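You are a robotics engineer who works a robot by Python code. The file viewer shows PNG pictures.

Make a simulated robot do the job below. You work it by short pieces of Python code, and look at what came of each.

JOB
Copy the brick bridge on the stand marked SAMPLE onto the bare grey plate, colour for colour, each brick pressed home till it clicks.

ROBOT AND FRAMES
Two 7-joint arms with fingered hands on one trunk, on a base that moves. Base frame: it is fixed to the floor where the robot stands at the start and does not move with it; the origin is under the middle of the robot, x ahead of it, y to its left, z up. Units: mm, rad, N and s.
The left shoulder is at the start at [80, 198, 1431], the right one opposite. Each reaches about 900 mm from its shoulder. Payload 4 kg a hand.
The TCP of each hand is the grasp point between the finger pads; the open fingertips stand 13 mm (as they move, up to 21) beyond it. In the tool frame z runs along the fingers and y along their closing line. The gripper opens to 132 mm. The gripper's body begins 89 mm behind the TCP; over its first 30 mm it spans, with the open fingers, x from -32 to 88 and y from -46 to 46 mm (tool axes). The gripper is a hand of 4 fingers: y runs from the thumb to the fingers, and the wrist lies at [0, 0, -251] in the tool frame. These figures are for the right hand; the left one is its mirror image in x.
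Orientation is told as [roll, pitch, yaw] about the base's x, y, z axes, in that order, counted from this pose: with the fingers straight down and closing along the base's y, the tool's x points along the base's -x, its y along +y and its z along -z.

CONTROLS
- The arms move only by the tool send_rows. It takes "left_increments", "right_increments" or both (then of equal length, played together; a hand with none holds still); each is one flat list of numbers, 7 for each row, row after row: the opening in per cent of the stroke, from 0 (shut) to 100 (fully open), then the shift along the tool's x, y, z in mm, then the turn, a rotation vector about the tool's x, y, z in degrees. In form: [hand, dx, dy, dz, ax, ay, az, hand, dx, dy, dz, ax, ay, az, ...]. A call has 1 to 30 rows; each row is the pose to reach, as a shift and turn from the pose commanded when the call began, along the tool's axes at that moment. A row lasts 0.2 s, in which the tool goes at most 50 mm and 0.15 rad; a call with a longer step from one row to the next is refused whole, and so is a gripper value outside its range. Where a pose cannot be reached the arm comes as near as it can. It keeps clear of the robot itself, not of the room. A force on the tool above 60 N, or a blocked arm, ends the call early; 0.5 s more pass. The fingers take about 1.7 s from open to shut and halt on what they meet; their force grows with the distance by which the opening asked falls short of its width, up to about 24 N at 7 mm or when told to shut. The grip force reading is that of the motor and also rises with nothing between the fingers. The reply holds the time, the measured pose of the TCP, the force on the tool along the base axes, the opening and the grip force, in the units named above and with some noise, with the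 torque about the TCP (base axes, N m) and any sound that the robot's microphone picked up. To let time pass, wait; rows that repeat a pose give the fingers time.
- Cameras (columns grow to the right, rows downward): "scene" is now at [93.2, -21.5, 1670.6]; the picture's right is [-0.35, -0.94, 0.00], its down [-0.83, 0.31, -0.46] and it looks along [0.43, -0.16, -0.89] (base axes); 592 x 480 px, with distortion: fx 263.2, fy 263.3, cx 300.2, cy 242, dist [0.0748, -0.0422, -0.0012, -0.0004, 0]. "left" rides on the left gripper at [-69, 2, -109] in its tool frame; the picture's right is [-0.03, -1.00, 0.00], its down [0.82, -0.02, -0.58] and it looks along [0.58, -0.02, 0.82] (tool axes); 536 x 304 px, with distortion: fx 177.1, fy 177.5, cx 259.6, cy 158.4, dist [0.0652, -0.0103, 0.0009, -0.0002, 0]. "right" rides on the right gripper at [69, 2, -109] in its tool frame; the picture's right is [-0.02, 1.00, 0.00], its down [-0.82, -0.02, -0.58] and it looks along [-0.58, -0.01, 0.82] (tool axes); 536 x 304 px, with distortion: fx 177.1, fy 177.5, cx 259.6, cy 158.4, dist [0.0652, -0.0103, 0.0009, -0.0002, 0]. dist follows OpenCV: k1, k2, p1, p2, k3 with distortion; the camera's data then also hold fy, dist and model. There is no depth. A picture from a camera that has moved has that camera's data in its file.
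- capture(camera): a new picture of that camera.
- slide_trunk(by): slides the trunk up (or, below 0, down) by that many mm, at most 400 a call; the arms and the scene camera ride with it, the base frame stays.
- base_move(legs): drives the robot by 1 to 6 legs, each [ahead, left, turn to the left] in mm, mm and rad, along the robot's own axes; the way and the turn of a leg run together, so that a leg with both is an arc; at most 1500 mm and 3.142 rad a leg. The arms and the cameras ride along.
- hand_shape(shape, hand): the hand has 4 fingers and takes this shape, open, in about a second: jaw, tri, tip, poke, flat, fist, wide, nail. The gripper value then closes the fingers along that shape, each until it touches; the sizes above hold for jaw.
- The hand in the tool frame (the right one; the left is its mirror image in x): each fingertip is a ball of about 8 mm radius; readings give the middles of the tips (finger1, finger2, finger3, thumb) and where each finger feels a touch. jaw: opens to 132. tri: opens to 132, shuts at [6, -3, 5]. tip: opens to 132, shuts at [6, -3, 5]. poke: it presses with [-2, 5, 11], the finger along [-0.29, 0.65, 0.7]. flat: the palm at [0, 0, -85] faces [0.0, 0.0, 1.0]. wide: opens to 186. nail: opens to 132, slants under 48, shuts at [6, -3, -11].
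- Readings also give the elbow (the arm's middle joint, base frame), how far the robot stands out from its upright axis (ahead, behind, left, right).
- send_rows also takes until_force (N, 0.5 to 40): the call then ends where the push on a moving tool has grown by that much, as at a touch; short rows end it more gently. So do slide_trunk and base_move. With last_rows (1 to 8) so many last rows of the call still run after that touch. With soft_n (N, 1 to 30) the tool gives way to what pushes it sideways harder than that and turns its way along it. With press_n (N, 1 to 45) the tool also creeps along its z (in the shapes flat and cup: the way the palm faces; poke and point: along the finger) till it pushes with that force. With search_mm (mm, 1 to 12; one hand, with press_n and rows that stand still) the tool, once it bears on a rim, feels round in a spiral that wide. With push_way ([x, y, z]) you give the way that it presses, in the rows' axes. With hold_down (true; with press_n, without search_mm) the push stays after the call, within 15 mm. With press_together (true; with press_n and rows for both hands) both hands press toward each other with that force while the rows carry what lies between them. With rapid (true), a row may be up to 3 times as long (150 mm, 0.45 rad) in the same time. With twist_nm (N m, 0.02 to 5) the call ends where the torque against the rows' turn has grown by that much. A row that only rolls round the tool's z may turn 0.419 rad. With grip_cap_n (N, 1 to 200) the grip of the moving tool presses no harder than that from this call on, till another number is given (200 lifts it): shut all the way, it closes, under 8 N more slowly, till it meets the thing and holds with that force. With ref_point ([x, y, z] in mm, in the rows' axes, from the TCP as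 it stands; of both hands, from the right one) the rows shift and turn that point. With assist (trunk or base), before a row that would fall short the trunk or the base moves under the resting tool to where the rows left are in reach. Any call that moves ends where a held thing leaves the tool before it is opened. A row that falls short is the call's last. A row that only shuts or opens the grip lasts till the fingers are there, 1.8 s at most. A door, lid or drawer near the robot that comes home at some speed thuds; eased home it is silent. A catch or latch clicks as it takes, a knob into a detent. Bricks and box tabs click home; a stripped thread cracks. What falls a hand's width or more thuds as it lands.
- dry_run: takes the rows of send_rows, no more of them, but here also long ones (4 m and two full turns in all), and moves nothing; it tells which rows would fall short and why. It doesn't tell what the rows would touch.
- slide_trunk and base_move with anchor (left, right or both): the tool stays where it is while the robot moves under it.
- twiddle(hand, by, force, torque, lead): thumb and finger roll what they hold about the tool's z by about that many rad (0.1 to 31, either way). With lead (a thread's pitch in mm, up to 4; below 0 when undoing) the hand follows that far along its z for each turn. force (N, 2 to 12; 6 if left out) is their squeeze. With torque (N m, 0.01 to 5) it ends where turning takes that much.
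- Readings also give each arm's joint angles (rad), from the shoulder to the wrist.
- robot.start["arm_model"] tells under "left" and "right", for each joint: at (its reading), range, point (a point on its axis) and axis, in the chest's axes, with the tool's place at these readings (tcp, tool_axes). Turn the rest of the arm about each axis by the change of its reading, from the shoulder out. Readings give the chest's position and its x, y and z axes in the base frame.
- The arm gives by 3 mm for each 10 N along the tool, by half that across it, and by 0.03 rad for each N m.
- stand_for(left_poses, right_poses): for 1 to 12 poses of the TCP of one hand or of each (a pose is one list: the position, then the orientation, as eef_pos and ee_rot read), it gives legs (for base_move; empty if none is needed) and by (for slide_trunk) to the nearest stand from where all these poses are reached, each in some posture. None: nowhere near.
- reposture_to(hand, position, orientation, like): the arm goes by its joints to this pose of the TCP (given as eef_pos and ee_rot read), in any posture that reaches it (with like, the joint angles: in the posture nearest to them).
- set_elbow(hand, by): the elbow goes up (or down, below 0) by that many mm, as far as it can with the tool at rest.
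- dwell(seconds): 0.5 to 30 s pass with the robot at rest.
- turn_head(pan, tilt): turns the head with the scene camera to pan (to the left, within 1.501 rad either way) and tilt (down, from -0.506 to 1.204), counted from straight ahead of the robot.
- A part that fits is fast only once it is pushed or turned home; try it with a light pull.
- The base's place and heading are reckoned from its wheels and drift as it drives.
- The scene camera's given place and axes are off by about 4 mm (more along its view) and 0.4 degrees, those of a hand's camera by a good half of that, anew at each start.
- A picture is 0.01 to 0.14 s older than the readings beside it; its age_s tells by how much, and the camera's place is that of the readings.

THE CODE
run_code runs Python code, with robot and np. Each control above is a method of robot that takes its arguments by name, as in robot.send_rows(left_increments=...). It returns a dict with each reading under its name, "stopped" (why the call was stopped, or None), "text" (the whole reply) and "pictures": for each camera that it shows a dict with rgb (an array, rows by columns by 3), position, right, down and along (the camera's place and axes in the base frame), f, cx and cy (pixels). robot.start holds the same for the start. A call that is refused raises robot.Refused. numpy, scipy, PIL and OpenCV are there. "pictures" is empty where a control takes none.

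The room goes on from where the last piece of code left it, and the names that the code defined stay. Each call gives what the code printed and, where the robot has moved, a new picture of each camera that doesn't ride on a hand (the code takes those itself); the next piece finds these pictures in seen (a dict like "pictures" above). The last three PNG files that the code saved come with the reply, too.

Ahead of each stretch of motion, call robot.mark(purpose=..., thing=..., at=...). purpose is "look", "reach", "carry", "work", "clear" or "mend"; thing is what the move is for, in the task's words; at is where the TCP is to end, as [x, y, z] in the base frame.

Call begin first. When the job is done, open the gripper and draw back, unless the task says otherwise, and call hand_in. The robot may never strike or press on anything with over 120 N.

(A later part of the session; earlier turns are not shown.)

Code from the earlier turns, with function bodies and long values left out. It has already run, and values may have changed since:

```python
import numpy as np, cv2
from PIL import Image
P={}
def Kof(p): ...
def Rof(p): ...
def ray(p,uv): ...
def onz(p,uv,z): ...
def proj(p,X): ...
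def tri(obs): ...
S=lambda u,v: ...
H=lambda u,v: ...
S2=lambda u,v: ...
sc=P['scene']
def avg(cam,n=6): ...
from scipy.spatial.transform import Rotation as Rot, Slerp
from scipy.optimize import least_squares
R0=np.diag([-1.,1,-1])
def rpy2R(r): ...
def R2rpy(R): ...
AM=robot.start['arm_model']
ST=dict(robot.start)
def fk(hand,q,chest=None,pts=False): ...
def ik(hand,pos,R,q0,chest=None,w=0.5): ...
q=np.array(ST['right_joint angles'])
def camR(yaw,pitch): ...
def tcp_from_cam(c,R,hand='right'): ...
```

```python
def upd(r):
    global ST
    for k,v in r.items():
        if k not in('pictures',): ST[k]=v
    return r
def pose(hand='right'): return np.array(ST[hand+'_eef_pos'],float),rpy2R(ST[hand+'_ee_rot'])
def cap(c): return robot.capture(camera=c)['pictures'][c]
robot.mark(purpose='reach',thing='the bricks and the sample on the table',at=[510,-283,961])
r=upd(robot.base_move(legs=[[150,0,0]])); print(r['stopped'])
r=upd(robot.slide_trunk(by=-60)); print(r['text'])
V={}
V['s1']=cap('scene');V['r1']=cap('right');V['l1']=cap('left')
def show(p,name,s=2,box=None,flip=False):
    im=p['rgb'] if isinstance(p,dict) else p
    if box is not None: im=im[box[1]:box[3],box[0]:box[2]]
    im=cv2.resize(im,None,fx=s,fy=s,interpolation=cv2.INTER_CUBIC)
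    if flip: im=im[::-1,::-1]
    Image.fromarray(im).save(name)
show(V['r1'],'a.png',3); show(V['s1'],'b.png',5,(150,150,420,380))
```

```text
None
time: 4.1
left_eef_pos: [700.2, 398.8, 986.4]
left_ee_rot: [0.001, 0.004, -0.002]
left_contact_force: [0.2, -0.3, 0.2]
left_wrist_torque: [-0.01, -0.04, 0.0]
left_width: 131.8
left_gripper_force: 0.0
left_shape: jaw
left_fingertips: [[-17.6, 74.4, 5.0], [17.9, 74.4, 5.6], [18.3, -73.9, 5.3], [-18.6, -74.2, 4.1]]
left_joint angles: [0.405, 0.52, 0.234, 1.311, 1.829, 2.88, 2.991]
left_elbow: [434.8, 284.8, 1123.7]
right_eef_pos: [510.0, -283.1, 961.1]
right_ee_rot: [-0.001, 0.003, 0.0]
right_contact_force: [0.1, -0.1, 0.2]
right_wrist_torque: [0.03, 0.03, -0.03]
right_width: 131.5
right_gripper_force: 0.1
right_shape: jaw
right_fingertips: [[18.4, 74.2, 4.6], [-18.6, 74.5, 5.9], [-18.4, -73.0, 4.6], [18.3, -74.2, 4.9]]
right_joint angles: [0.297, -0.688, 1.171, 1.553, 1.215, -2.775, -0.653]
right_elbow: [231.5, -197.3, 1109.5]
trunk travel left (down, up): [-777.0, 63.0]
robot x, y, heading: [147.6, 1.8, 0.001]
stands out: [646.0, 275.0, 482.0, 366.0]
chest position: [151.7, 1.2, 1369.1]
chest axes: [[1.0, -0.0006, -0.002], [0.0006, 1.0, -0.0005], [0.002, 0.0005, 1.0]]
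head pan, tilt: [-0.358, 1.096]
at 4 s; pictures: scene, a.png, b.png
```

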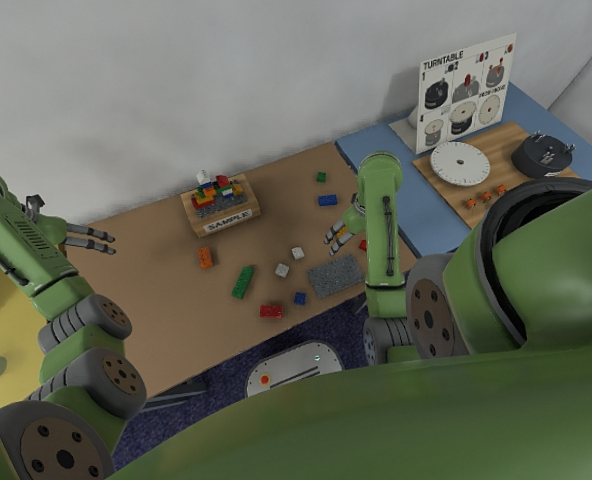

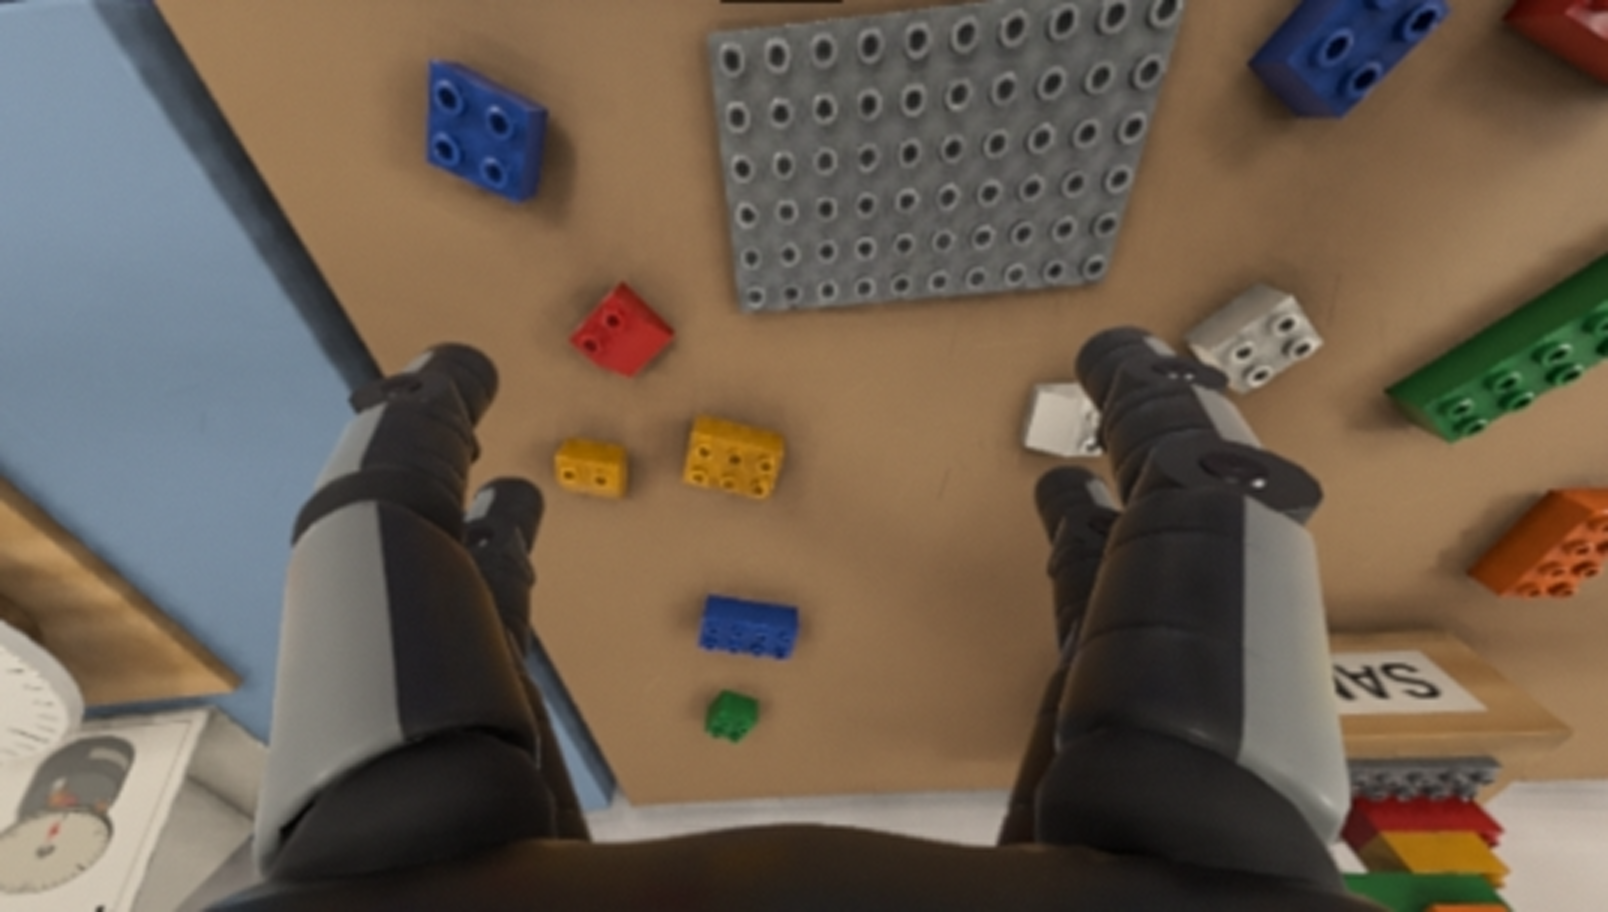

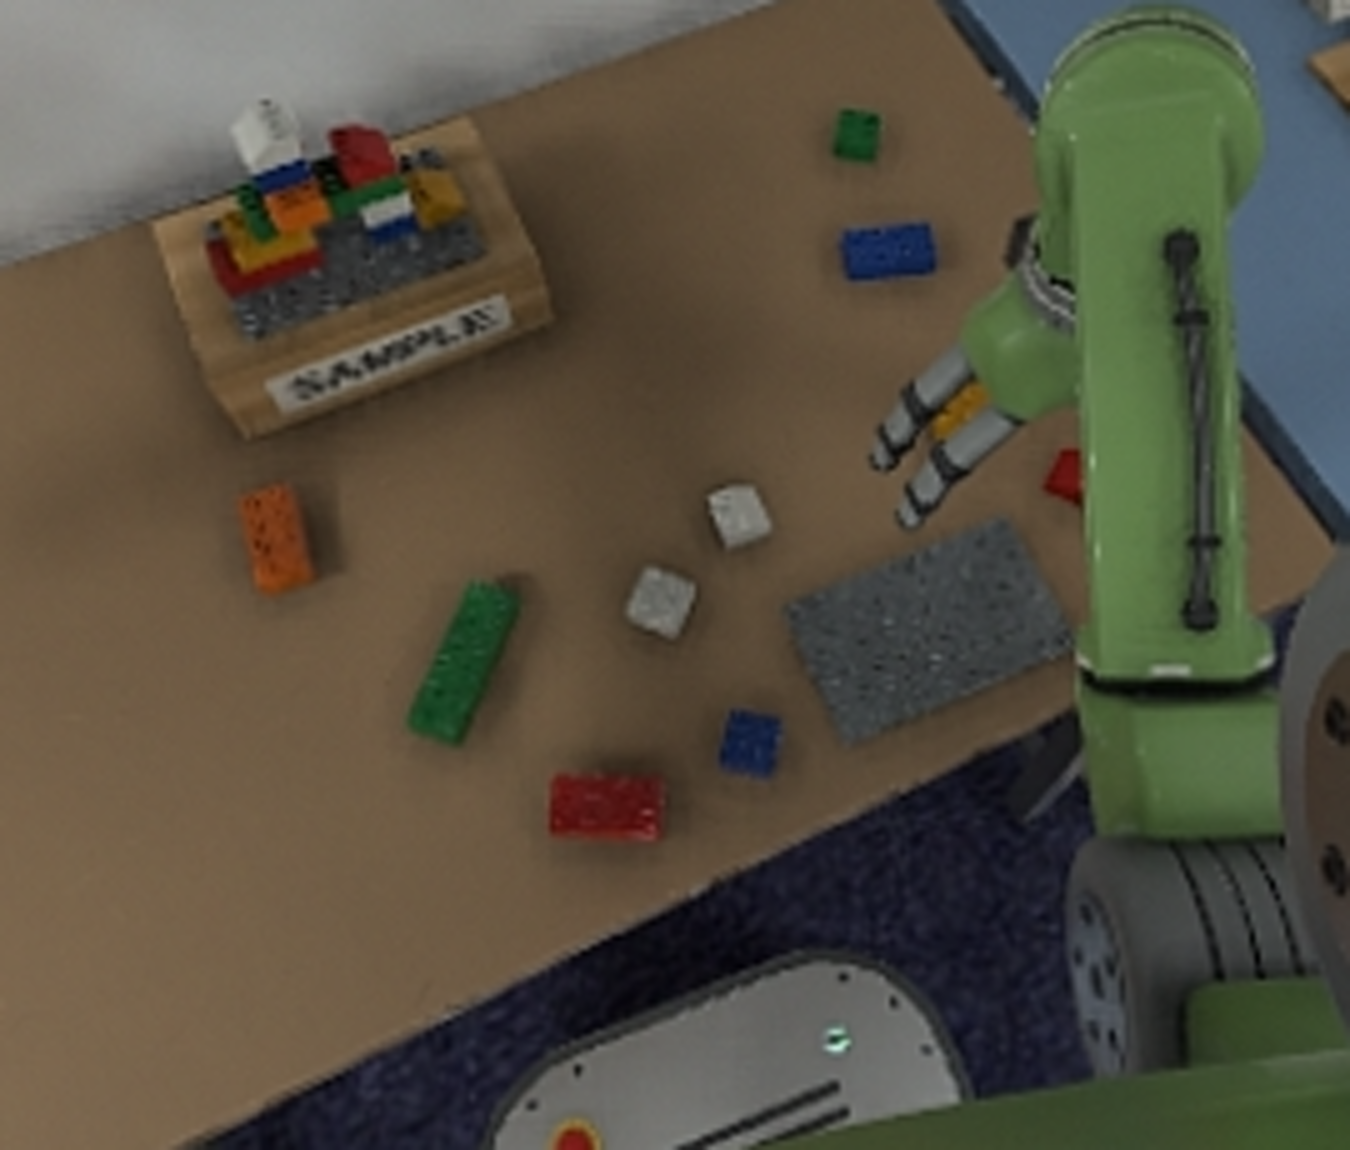

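```python
from scipy import ndimage as ndi
def gray(p): return p['rgb'].astype(float).mean(2)
def darkc(g,uv,rad=3.0,it=4):
    u,v=uv
    for _ in range(it):
        x0,y0=int(round(u)),int(round(v));n=int(rad+2)
        ys,xs=np.mgrid[max(y0-n,0):min(y0+n+1,g.shape[0]),max(x0-n,0):min(x0+n+1,g.shape[1])]
        w=np.clip(rad+.5-np.hypot(xs-u,ys-v),0,1); G=g[ys,xs]
        m=w>0.5; th=G[m].min()+0.6*(np.percentile(G[m],85)-G[m].min())
        ww=w*np.clip(th-G,0,None); u,v=(ww*xs).sum()/ww.sum(),(ww*ys).sum()/ww.sum()
    return np.array([u,v])
T3=lambda u,v:((u+.5)/3-.5,(v+.5)/3-.5)
# grid: i = 0..9 left to right (seen from the robot), j = 0..5 near to far
Hh=cv2.getPerspectiveTransform(np.float32([[0,0],[9,0],[9,5],[0,5]]),np.float32([T3(1166,10),T3(731,59),T3(755,296),T3(1095,266)]))
ij=np.array([[i,j] for i in range(10) for j in range(6)],float)
uv0=cv2.perspectiveTransform(ij[None],Hh)[0]
g=gray(V['r1']); uv=np.array([darkc(g,u,3) for u in uv0])
def Rz(a): return Rot.from_euler('z',a).as_matrix()
def grid(x,ij,pitch=16.):
    L=np.c_[(ij[:,1]-2.5)*pitch,(4.5-ij[:,0])*pitch,0*ij[:,0]]
    R=Rz(x[3])
    if len(x)>4: R=R@Rot.from_rotvec([x[4],x[5],0]).as_matrix()
    return L@R.T+x[:3]
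for x0 in [[470,-226,830,0.08],[470,-226,830,0.08,0,0]]:
    s=least_squares(lambda x:(proj(V['r1'],grid(x,ij))-uv).ravel(),x0,loss='soft_l1',f_scale=.3); print(np.round(s.x,4),s.fun.std())
OBS=[('r1',ij,uv)]
print({k:v for k,v in V['r1'].items() if k!='rgb'})
p,R=pose(); print(R.T@(V['r1']['position']-p),Rof(V['r1'])@R)
```

```text
[ 4.691988e+02 -2.242448e+02  8.303609e+02  4.980000e-02] 0.12144362969749449
[ 4.692329e+02 -2.242421e+02  8.300957e+02  5.030000e-02  7.000000e-03
  3.200000e-03] 0.10764262351109376
{'position': array([ 441.3, -280.9, 1069.2]), 'right': array([ 0.0262,  0.9997, -0.0017]), 'down': array([ 0.8162, -0.0204,  0.5773]), 'along': array([ 0.5771, -0.0165, -0.8165]), 'f': 177.1, 'cx': 259.6, 'cy': 158.4, 'fy': 177.5, 'dist': array([ 0.0652, -0.0103,  0.0009, -0.0002,  0.    ]), 'model': 'radial', 'age_s': 0.05}
[  69.02399036    2.0921055  -107.89555991] [[-2.62049821e-02  9.99701122e-01  6.21691824e-04]
 [-8.14464430e-01 -2.09797357e-02 -5.79725309e-01]
 [-5.79546899e-01 -1.56852269e-02  8.14781121e-01]]
at 4 s; pictures: none, as the robot has not moved
```

```python
GR={'right':100.,'left':100.}
def path_rows(p0,R0_,wps,g0,g1,vmax=42.,wmax=0.13,ease=True,blend=0.0,gspan=(0,1),nmin=1):
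    # wps: list of (pos,R); a smooth path through them, sampled in rows
    Ps=[np.array(p0,float)]+[np.array(w[0],float) for w in wps]; Rs=[R0_]+[w[1] for w in wps]
    c=[0]
    for k in range(1,len(Ps)):
        c.append(c[-1]+max(np.linalg.norm(Ps[k]-Ps[k-1])/vmax,Rot.from_matrix(Rs[k]@Rs[k-1].T).magnitude()/wmax,1e-3))
    c=np.array(c); sl=Slerp(c,Rot.from_matrix(np.array(Rs))); Ps=np.array(Ps)
    L=c[-1]
    n=max(int(np.ceil(L+(1.2 if ease and L>1 else 0))),nmin)
    w=np.ones(n)
    if ease and n>=3: w[0]=.5;w[-1]=.35
    s=np.cumsum(w)/w.sum()*L
    rows=[];poses=[]
    for k,t in enumerate(s):
        t=min(t,L)
        b=min(blend,t,L-t); tt=np.linspace(t-b,t+b,9)
        p=np.array([np.interp(tt,c,Ps[:,a]).mean() for a in range(3)]); R=sl(t).as_matrix()
        f=np.clip(((k+1)/n-gspan[0])/(gspan[1]-gspan[0]),0,1)
        rows.append([g0+(g1-g0)*f,*(R0_.T@(p-p0)),*np.degrees(Rot.from_matrix(R0_.T@R).as_rotvec())]); poses.append((p,R))
    return np.array(rows),poses
def brief(r,hand='right'):
    print('t',r['time'],'stopped:',r['stopped'],'| pos',r[hand+'_eef_pos'],'rot',r[hand+'_ee_rot'],'F',r[hand+'_contact_force'],'T',r[hand+'_wrist_torque'],'w',r[hand+'_width'],'gf',r[hand+'_gripper_force'])
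    known=('time','left_','right_','trunk','robot x','stands','chest','head')
    for l in r['text'].split('\n'):
        if not l.startswith(known) or (l.startswith(hand) and not any(l.startswith(hand+'_'+k) for k in ['eef_pos','ee_rot','contact_force:','wrist_torque:','width','gripper_force','shape','joint','elbow','fingertips'])): print('   ',l)
def move(wps,grip=None,hand='right',dry=False,vmax=42.,wmax=0.13,blend=0.7,gspan=(0,1),ease=True,nmin=1,**kw):
    p0,Rr=pose(hand); g1=GR[hand] if grip is None else grip
    rows,poses=path_rows(p0,Rr,wps,GR[hand],g1,vmax,wmax,ease,blend,gspan,nmin)
    arg={hand+'_increments':[float(x) for x in rows.ravel()]}
    if dry: print(len(rows),robot.dry_run(**arg)['text']); return
    r=upd(robot.send_rows(**arg,**kw)); GR[hand]=g1; brief(r,hand); return r
R=camR(0.09,0.6); t=tcp_from_cam((650,25,1040),R); print(t)
move([(t,R)],dry=True)
robot.mark(purpose='look',thing='the brick bridge on the SAMPLE stand',at=t.tolist())
r=move([(t,R)])
V['r2']=cap('right'); show(V['r2'],'a.png',3,flip=True); show(V['r2'],'b.png',7,(160,50,360,230),flip=True)
```

```text
[768.19436652  33.65818015 988.99874864]
11 every row is in reach
right fingertips at the last pose, as now bent (base frame): [[748.0, 106.0, 975.0], [778.0, 109.0, 996.0], [791.0, -38.0, 996.0], [762.0, -41.0, 975.0]]
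t 7.2 stopped: None | pos [766.7, 34.6, 987.1] rot [-0.001, -0.6, 0.096] F [-1.0, 0.1, -0.5] T [0.01, 0.0, 0.02] w 131.5 gf 0.1
    right joints allow a turn about the tool's z of: [3.665, -2.269]
at 7 s; pictures: scene, a.png, b.png
```

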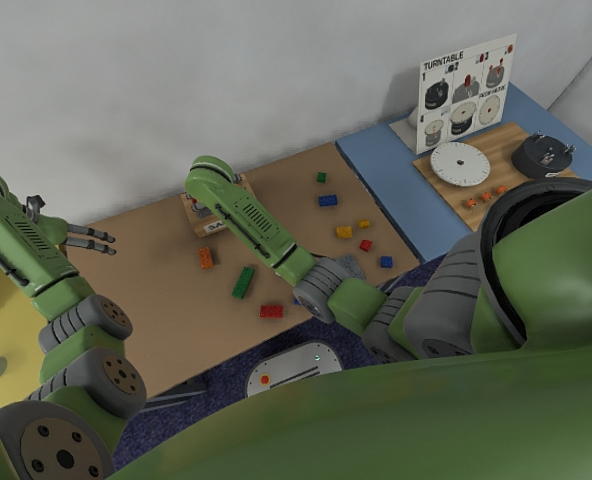

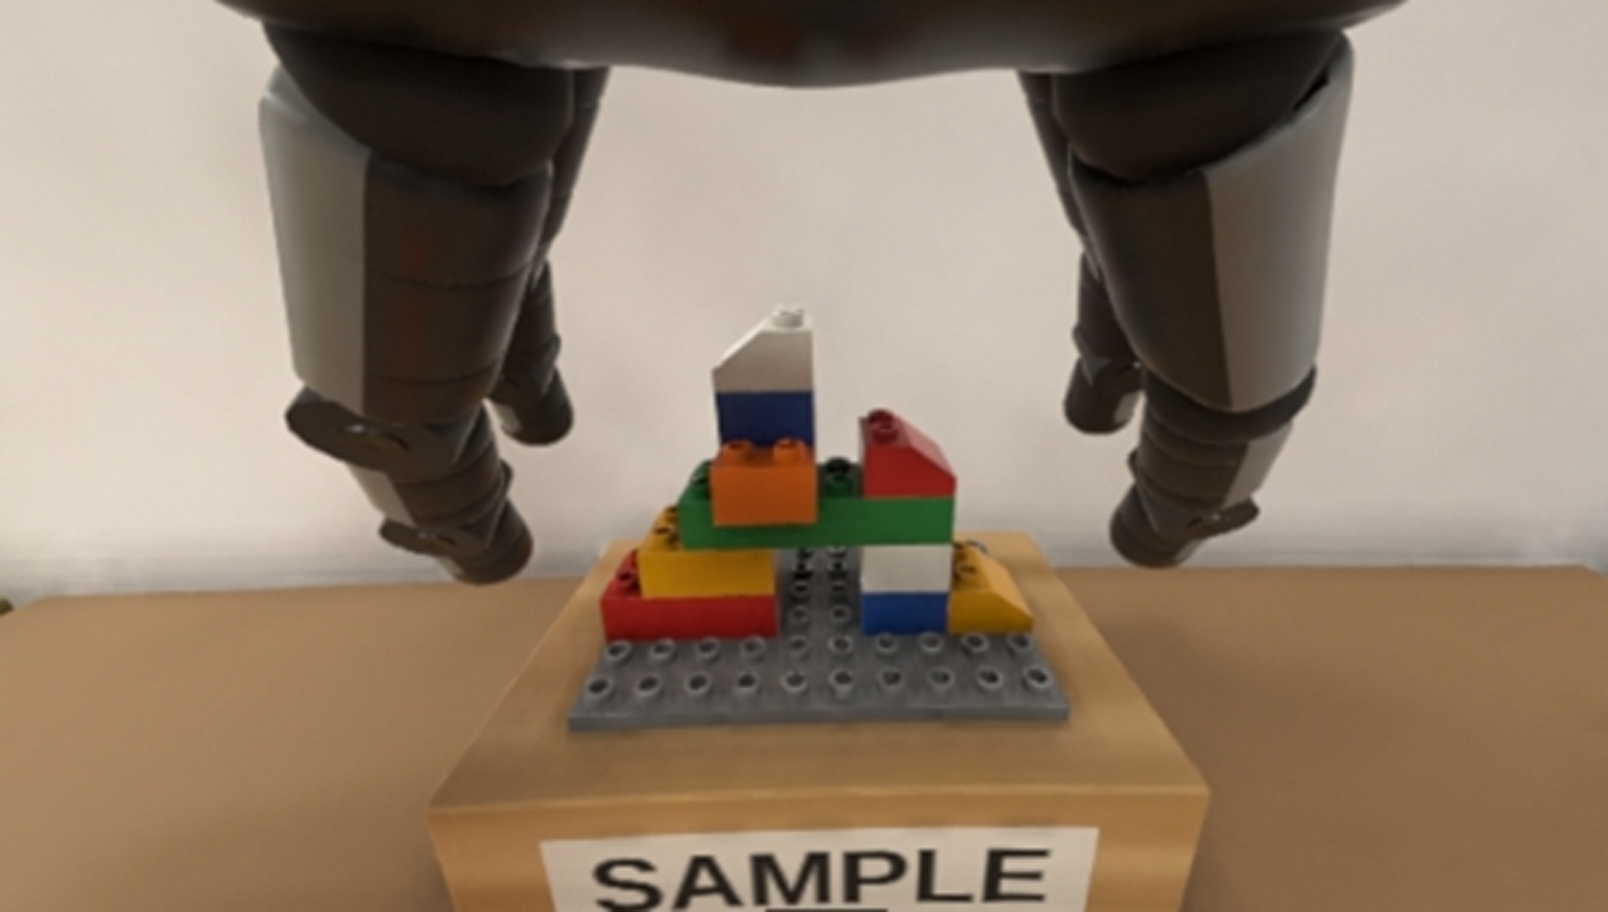

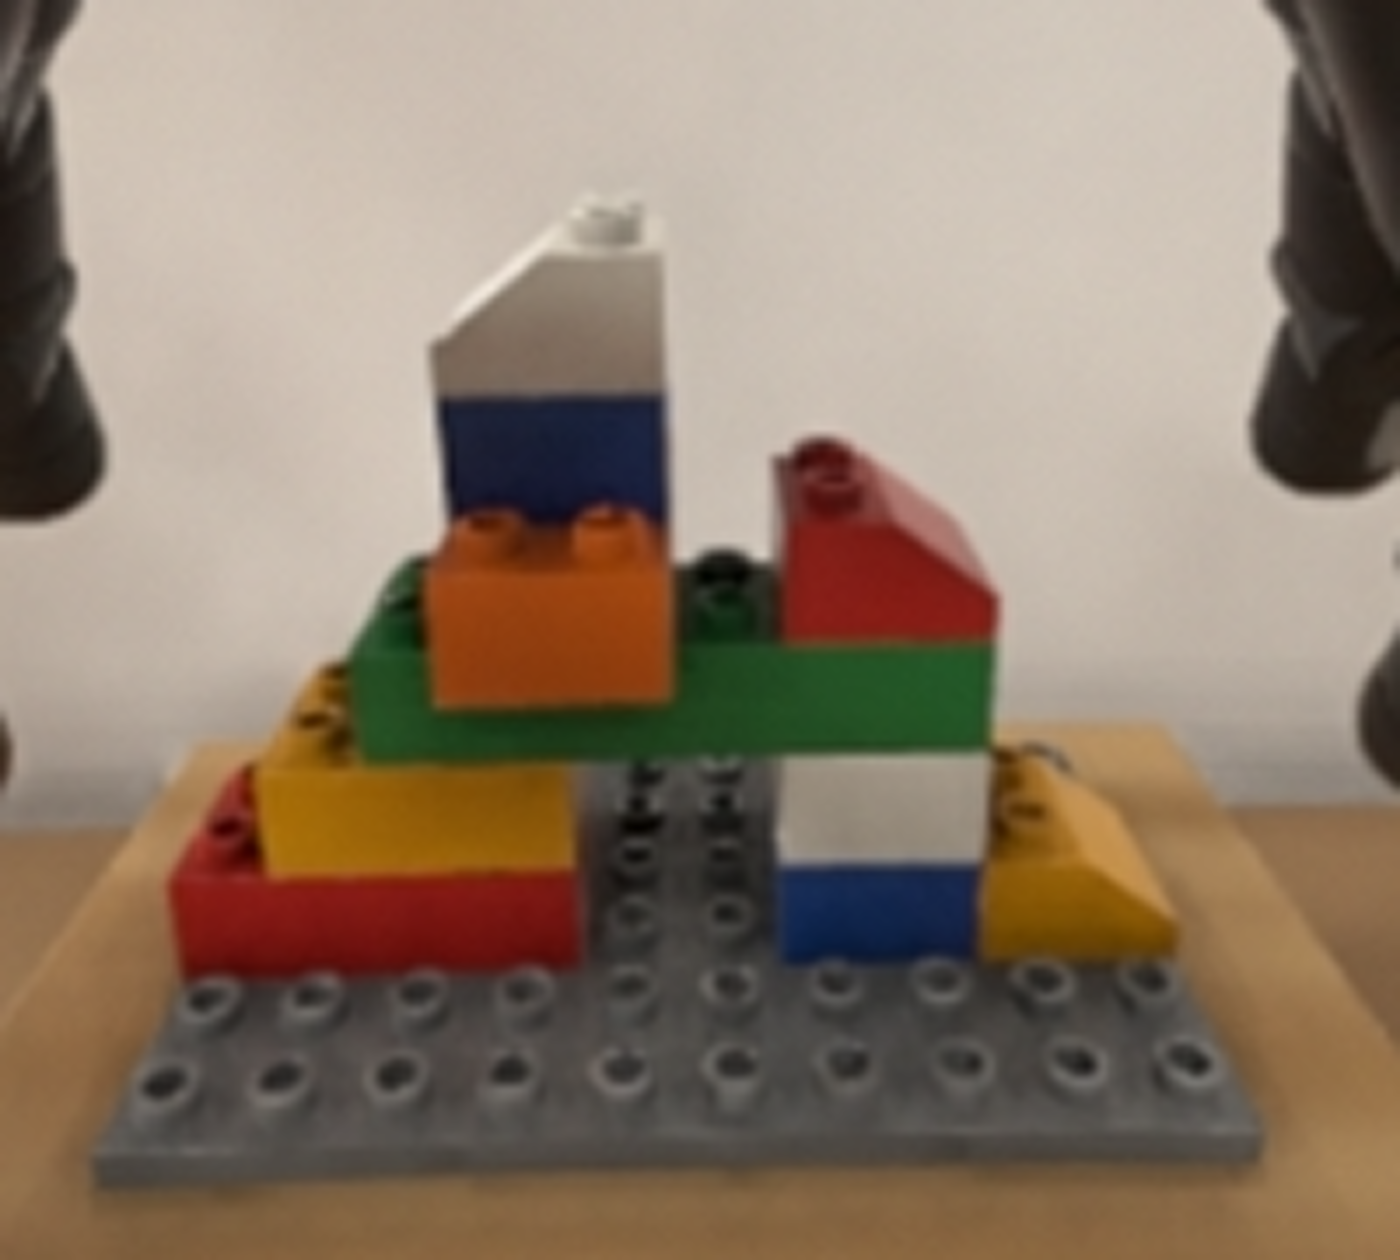

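```python
V['s2']=cap('scene')
F7=lambda u,v:(360-1-((u+.5)/7-.5),230-1-((v+.5)/7-.5))
pts=[(165,1082),(280,1078),(395,1075),(510,1072),(622,1069),(735,1066),(848,1064),(962,1062),(1075,1060),(1187,1058),(208,998),(313,995),(420,993),(523,990),(628,987),(730,985),(835,983),(938,982),(1043,980),(1148,978),(634,915),(727,913),(637,858),(725,858)]
ijs=np.array([[i,0] for i in range(10)]+[[i,1] for i in range(10)]+[[4,2],[5,2],[4,3],[5,3]],float)
uvs=np.array([F7(*a) for a in pts])
s=least_squares(lambda x:(proj(V['r2'],grid(x,ijs))-uvs).ravel(),[838,43,890,0.09]); SP=s.x; print(SP,s.fun.std())
R=camR(1.5,0.35); t=tcp_from_cam((838,-145,1085),R); print(t)
wps=[(np.array([775,-30,1020.]),camR(0.65,0.5)),(t,R)]
move(wps,dry=True)
robot.mark(purpose='look',thing='the back of the SAMPLE bridge',at=t.tolist())
r=move(wps)
V['r3']=cap('right'); show(V['r3'],'a.png',3,flip=True); show(V['r3'],'b.png',7,(170,50,350,230),flip=True)
```

```text
[8.27339812e+02 4.47506854e+01 9.00885642e+02 8.63163098e-02] 0.16942203622885432
[ 847.22380699  -43.20488998 1006.26832301]
13 every row is in reach
right fingertips at the last pose, as now bent (base frame): [[772.0, -54.0, 998.0], [775.0, -20.0, 1010.0], [922.0, -31.0, 1011.0], [920.0, -65.0, 998.0]]
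t 11.0 stopped: None | pos [847.1, -44.5, 1007.6] rot [-0.006, -0.346, 1.495] F [-1.0, 0.0, -0.3] T [-0.03, 0.01, 0.0] w 131.5 gf 0.0
    right joints allow a turn about the tool's z of: [5.411, -0.698]
at 11 s; pictures: scene, a.png, b.png
```

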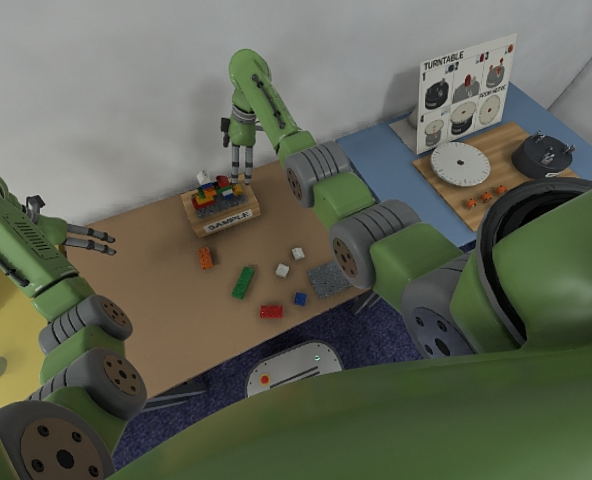

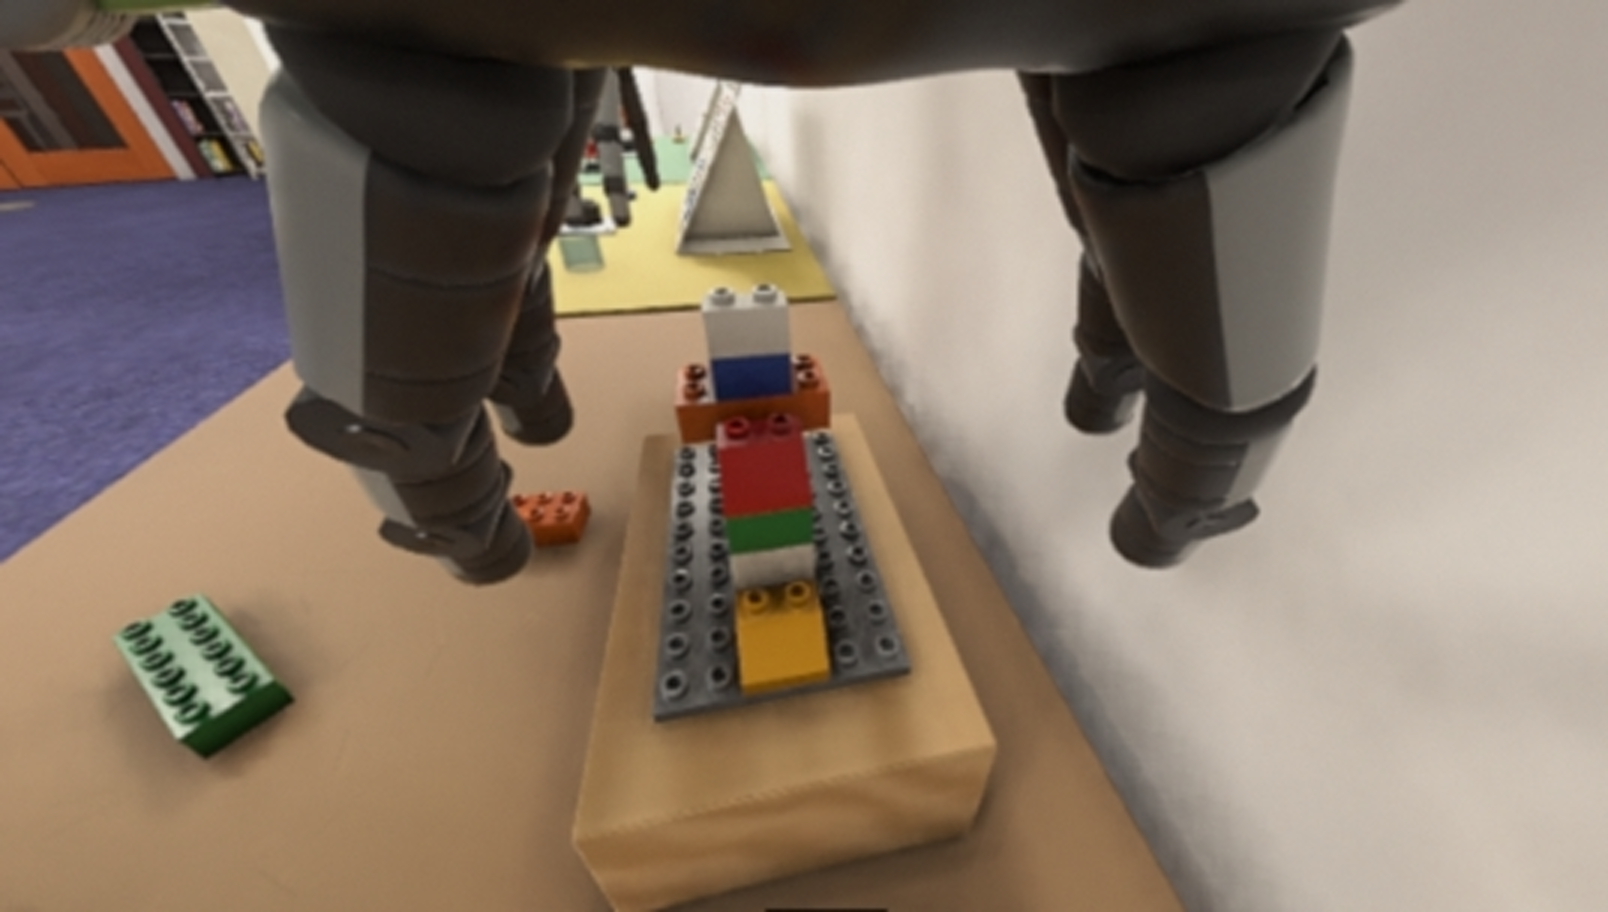

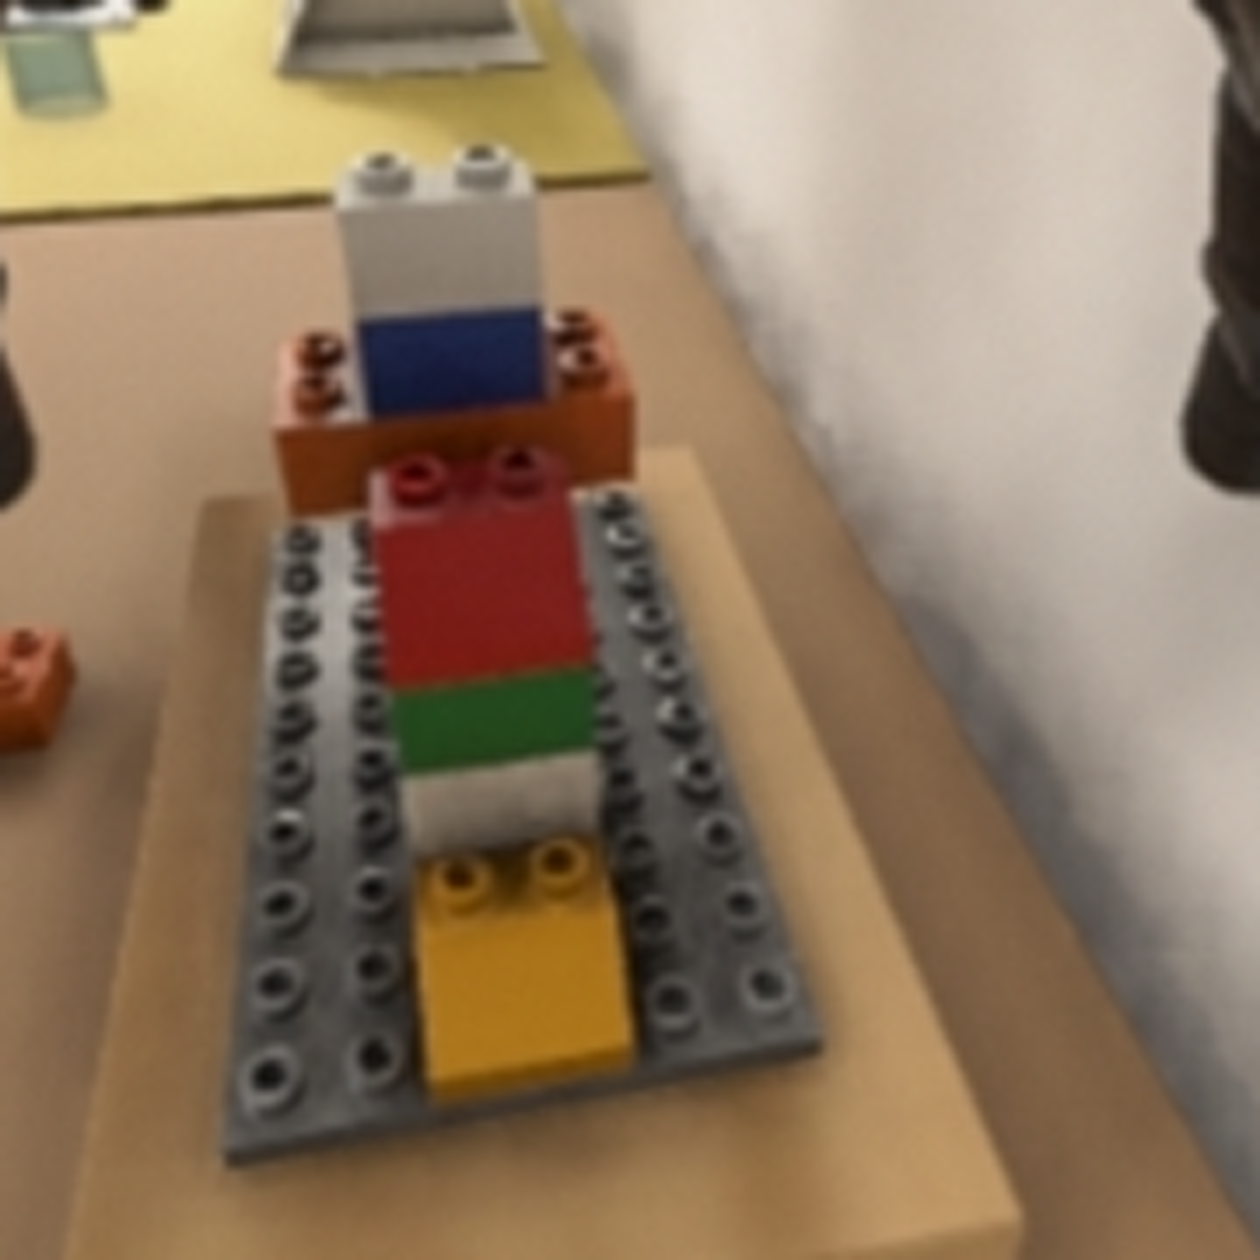

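```python
BH=19.2; SH=4.5
# name: (i0,ni,j0,nj,layer,slope dir along i or 0)
SAMPLE=dict(red4=(0,4,2,2,0,0),blueA=(6,2,2,2,0,0),yslope=(8,2,2,2,0,1),y3=(1,3,2,2,1,0),white=(6,2,2,2,1,0),green6=(2,6,2,2,2,0),orange=(3,2,1,4,3,0),rslope=(6,2,2,2,3,1),blueB=(3,2,2,2,4,0),wslope=(3,2,2,2,5,-1))
LIP=6.
def brick_edges(n,slope=False,h=BH,gap=0.1):
    # local frame: x along the length (slope falls toward +x), y across, origin at bottom centre
    a=n*8-gap;b=16-gap
    prof=[(-a,0),(a,0),(a,LIP),(0,h),(-a,h)] if slope else [(-a,0),(a,0),(a,h),(-a,h)]
    E=[]
    for k in range(len(prof)):
        p,q=prof[k],prof[(k+1)%len(prof)]
        for y in(-b,b): E.append(([p[0],y,p[1]],[q[0],y,q[1]]))
        E.append(([p[0],-b,p[1]],[p[0],b,p[1]]))
    return np.array(E,float)
def brick_studs(n,slope=False,h=BH):
    return np.array([[(k-(n-1)/2)*16,y,h+SH] for k in range(1 if slope else n) for y in(-8,8)],float)
def slot(name,PL):
    i0,ni,j0,nj,l,sl=SAMPLE[name]
    c=grid(np.array(PL),np.array([[i0+(ni-1)/2,j0+(nj-1)/2]]))[0]+[0,0,-SH+l*BH]
    yaw=PL[3]+(0 if nj>ni else (np.pi/2 if sl<0 else -np.pi/2))
    return c,yaw,max(ni,nj),sl!=0
def overlay(p,items,name,box=None,s=6,flip=False,pts=None):
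    box=box or (0,0,p['rgb'].shape[1],p['rgb'].shape[0])
    im=cv2.resize(p['rgb'][box[1]:box[3],box[0]:box[2]],None,fx=s,fy=s,interpolation=cv2.INTER_CUBIC).copy()
    tf=lambda uv:np.round(((uv-box[:2]+.5)*s-.5)*16).astype(np.int32)
    for it in items:
        c,R,n,sl=it[:4]; col=it[4] if len(it)>4 else (0,255,255)
        if np.ndim(R)==0: R=Rz(R)
        for e in brick_edges(n,sl):
            X=np.linspace(e[0],e[1],5)@R.T+c; cv2.polylines(im,[tf(proj(p,X))],False,col,1,cv2.LINE_AA,4)
        for st in brick_studs(n,sl):
            th=np.linspace(0,2*np.pi,20); X=(st+np.c_[4.7*np.cos(th),4.7*np.sin(th),0*th])@R.T+c
            cv2.polylines(im,[tf(proj(p,X))],False,col,1,cv2.LINE_AA,4)
    if pts is not None:
        for q in tf(proj(p,pts)): cv2.circle(im,tuple(int(a) for a in q),32,(255,0,255),-1,cv2.LINE_AA,4)
    if flip: im=im[::-1,::-1]
    Image.fromarray(im).save(name)
its=[slot(n,SP) for n in SAMPLE]
overlay(V['r2'],its,'a.png',(170,55,350,215),8,True,grid(SP,ij))
overlay(V['r3'],its,'b.png',(200,55,340,215),8,True,grid(SP,ij))
```

```text
at 11 s; pictures: a.png, b.png
```

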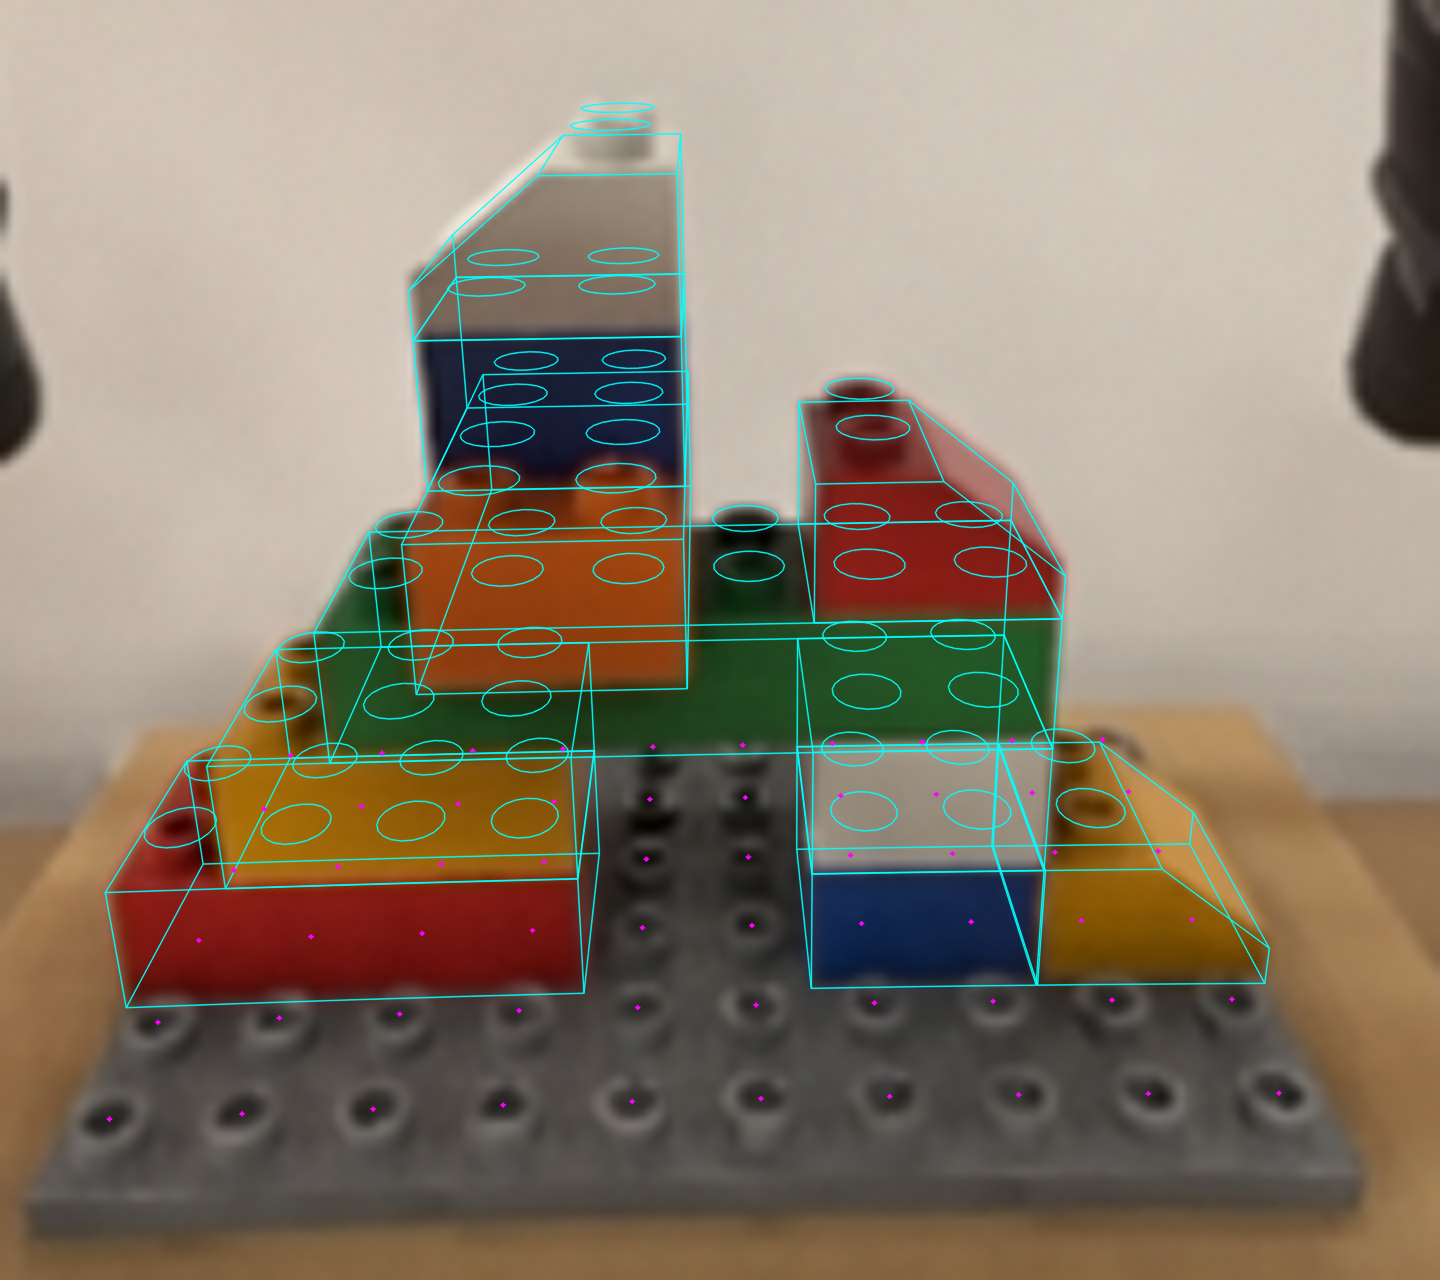

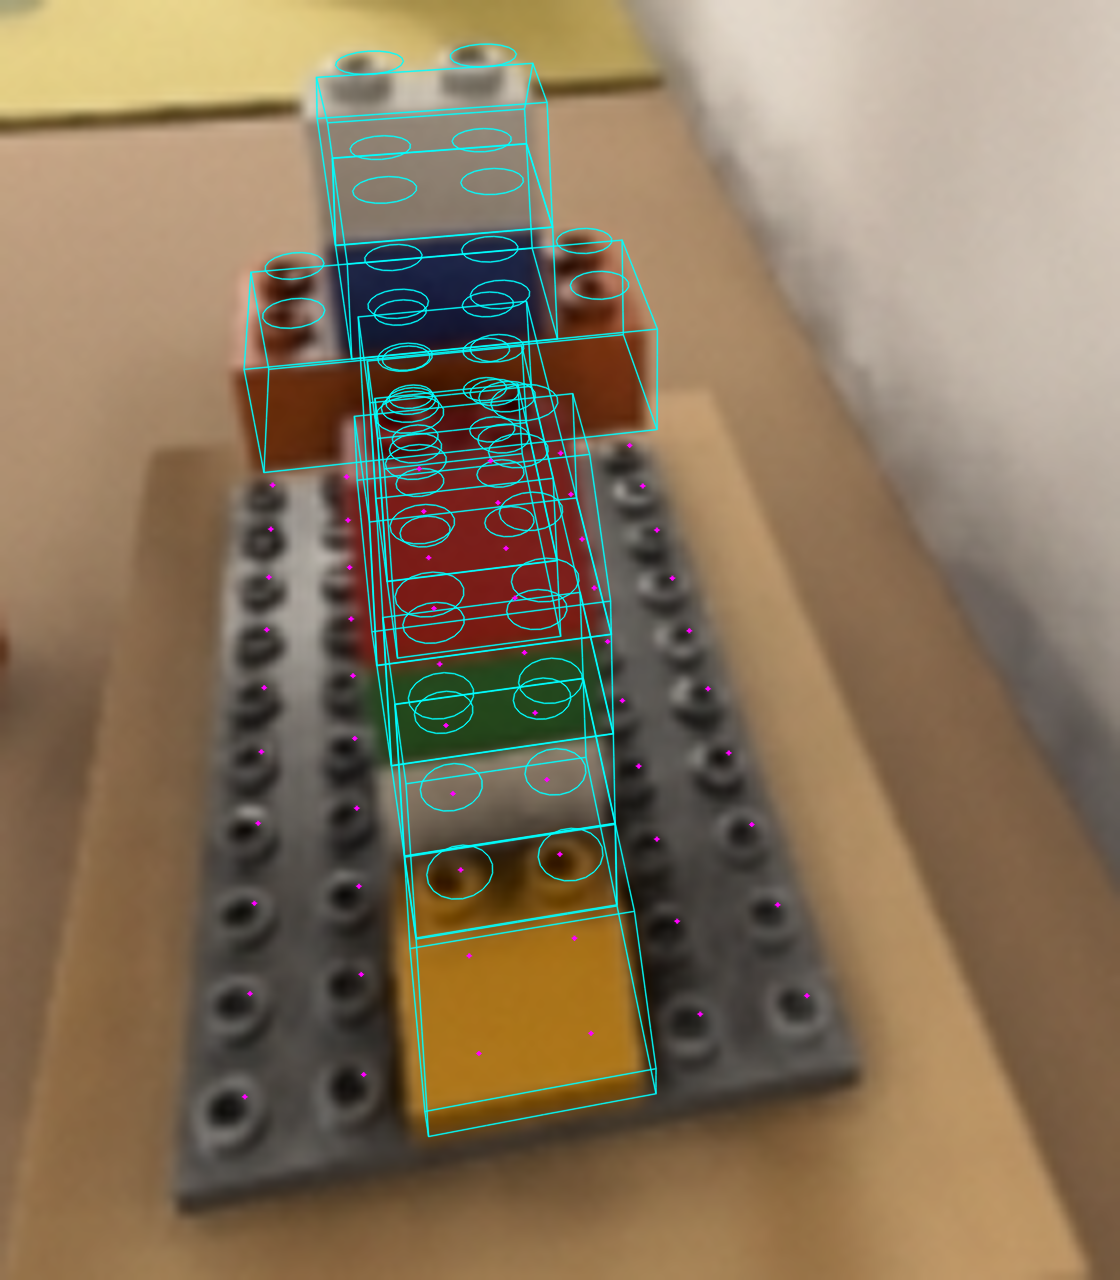

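```python
ZT=821.8
def faces(n,slope,gap=0.1):
    a=n*8-gap;b=16-gap;h=BH
    prof=[(-a,0),(a,0),(a,LIP),(0,h),(-a,h)] if slope else [(-a,0),(a,0),(a,h),(-a,h)]
    m=len(prof);N=[]
    for k in range(m):
        d=np.subtract(prof[(k+1)%m],prof[k]);nn=np.array([d[1],0,-d[0]]);N.append(nn/np.linalg.norm(nn))
    E=[]
    for k in range(m):
        p,q=prof[k],prof[(k+1)%m]
        for sg in(-1,1): E.append((np.array([p[0],sg*b,p[1]]),np.array([q[0],sg*b,q[1]]),N[k],np.array([0,sg,0.])))
        E.append((np.array([p[0],-b,p[1]]),np.array([p[0],b,p[1]]),N[k],N[k-1]))
    return E
def samp(im,uv):
    return np.stack([ndi.map_coordinates(im[...,c],[uv[...,1],uv[...,0]],order=3,mode='nearest',prefilter=False) for c in range(3)],-1)
_pf={}
def pf(p):
    k=id(p['rgb'])
    if k not in _pf: _pf[k]=(np.stack([ndi.spline_filter(p['rgb'][...,c].astype(float),3) for c in range(3)],-1),p['rgb'])
    return _pf[k][0]
def edge_obs(p,c,R,n,slope,rng=2.5,step=2.0,mask=None,minG=5,skip=None):
    cam=R.T@(np.array(p['position'])-c); X=[];D=[];SIL=[]
    for a,b,n1,n2 in faces(n,slope):
        v=(cam-(a+b)/2);v/=np.linalg.norm(v); f1,f2=n1@v,n2@v
        if max(f1,f2)<=0: continue
        sil=min(f1,f2)<=0
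        if not sil and min(f1,f2)<0.15: continue
        L=np.linalg.norm(b-a)
        for t in np.arange(2.,L-1.9,step): X.append(a+(b-a)*t/L);D.append((b-a)/L);SIL.append(sil)
    X=np.array(X);D=np.array(D);SIL=np.array(SIL)
    keep=np.ones(len(X),bool)
    for st in brick_studs(n,slope):
        for z in np.linspace(BH+.5,BH+SH,4):
            t=(z-X[:,2])/(cam[2]-X[:,2]); Q=X+(cam-X)*t[:,None]
            keep&=np.hypot(Q[:,0]-st[0],Q[:,1]-st[1])>6.2
    if skip is not None: keep&=~skip(X)
    X,D,SIL=X[keep],D[keep],SIL[keep]
    u=proj(p,X@R.T+c);u2=proj(p,(X+D*.5)@R.T+c);t=u2-u;t/=np.linalg.norm(t,axis=1)[:,None];nr=np.c_[-t[:,1],t[:,0]]
    ss=np.arange(-rng,rng+.01,.1); im=pf(p)
    Gs=0
    for o in(-.7,0,.7):
        q=u[:,None]+nr[:,None]*ss[None,:,None]+t[:,None]*o
        Gs=Gs+samp(im,q+nr[:,None]*.5)-samp(im,q-nr[:,None]*.5)
    G=np.linalg.norm(Gs/3,axis=2); k=(G*np.exp(-.5*(ss/(1.3*rng))**2)).argmax(1)
    for _ in range(8):
        kk=np.clip(k[:,None]+[-1,0,1],0,len(ss)-1); k=kk[np.arange(len(k)),np.take_along_axis(G,kk,1).argmax(1)]
    gm=G[np.arange(len(k)),k]; e=u+nr*ss[k][:,None]
    Hh,Ww=p['rgb'].shape[:2]
    ok=(k>0)&(k<len(ss)-1)&(gm>minG)&(e[:,0]>2)&(e[:,0]<Ww-3)&(e[:,1]>2)&(e[:,1]<Hh-3)
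    if mask is not None: ok&=~mask[np.clip(e[:,1].round().astype(int),0,Hh-1),np.clip(e[:,0].round().astype(int),0,Ww-1)]
    w=np.clip(gm/20,0,1)
    return X[ok],e[ok],nr[ok],w[ok]
def fit_brick(views,c,R,n,slope,free=(0,1,5),rngs=(3,2,1.5,1.2),masks=None,prior=None,skip=None,step=2.):
    c=np.array(c,float); R=Rz(R) if np.ndim(R)==0 else R; free=list(free); c0,R00=c.copy(),R.copy(); x=np.zeros(len(free))
    def un(x):
        d=np.zeros(6);d[free]=x; return c0+d[:3],Rot.from_rotvec(d[3:]).as_matrix()@R00,d
    for rg in rngs:
        c,R,_=un(x)
        O=[edge_obs(p,c,R,n,slope,rg,step,None if masks is None else masks[k],skip=skip) for k,p in enumerate(views)]
        def f(x):
            c,R,d=un(x); r=[w*((proj(p,X@R.T+c)-e)*nr).sum(1) for p,(X,e,nr,w) in zip(views,O) if len(X)]
            if prior is not None: r.append(0.5*d/np.array(prior))
            return np.concatenate(r)
        s=least_squares(f,x,loss='cauchy',f_scale=.4,x_scale=[1 if k<3 else .03 for k in free]); x=s.x
    c,R,_=un(x); return c,R,(len(s.fun),round(float(np.median(abs(s.fun))),2))
def yawof(R): return np.arctan2(R[1,0],R[0,0])
S5=lambda u,v:((u+.5)/5-.5+150,(v+.5)/5-.5+150)
def from2(p,a,b,z):
    A,B=onz(p,a,z),onz(p,b,z); d=B-A; return np.r_[(A+B)[:2]/2,ZT],np.arctan2(d[1],d[0])
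LO={}
zt=ZT+BH; zs=zt+SH
LO['red4']=(*from2(V['s1'],S5(660,803),S5(552,803),zt),4,False)
LO['green6']=(*from2(V['s1'],S5(493,587),S5(432,727),zt),6,False)
LO['orange']=(*from2(V['s1'],S5(280,578),S5(264,486),zt),4,False)
LO['blueA']=(*from2(V['s1'],S5(778,742),S5(724,738),zt),2,False)
LO['white']=(*from2(V['r1'],T3(1251,364),T3(1293,336),zs),2,False)
LO['blueB']=(*from2(V['r1'],T3(446,123),T3(496,147),zs),2,False)
LO['y3']=(*from2(V['r1'],T3(701,466),T3(763,477),zs),3,False)
def slope_from(p,a,b):
    A,B=onz(p,a,zs),onz(p,b,zs); d=B-A; yw=np.arctan2(d[1],d[0])+np.pi/2; return np.r_[(A+B)[:2]/2+8*np.array([np.cos(yw),np.sin(yw)]),ZT],yw
LO['rslope']=(*slope_from(V['r1'],T3(590,344),T3(613,320)),2,True)
LO['yslope']=(*slope_from(V['r1'],T3(601,480),T3(568,475)),2,True)
for k,v in LO.items(): print(k,np.round(v[0],1),round(v[1],3))
overlay(V['r1'],list(LO.values()),'a.png',(130,0,536,210),4)
overlay(V['s2'],list(LO.values()),'b.png',(190,210,400,330),7)
```

```text
red4 [431.9  -3.  821.8] 1.209
green6 [547.2  51.2 821.8] 2.481
orange [669.3 142.6 821.8] -0.046
blueA [436.8 -94.  821.8] 1.138
white [539.2 -75.2 821.8] 2.417
blueB [ 452.6 -388.2  821.8] 1.13
y3 [ 595.9 -309.7  821.8] 1.331
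rslope [ 515.9 -365.1  821.8] 3.844
yslope [ 605.5 -387.2  821.8] -0.22
at 11 s; pictures: a.png, b.png
```

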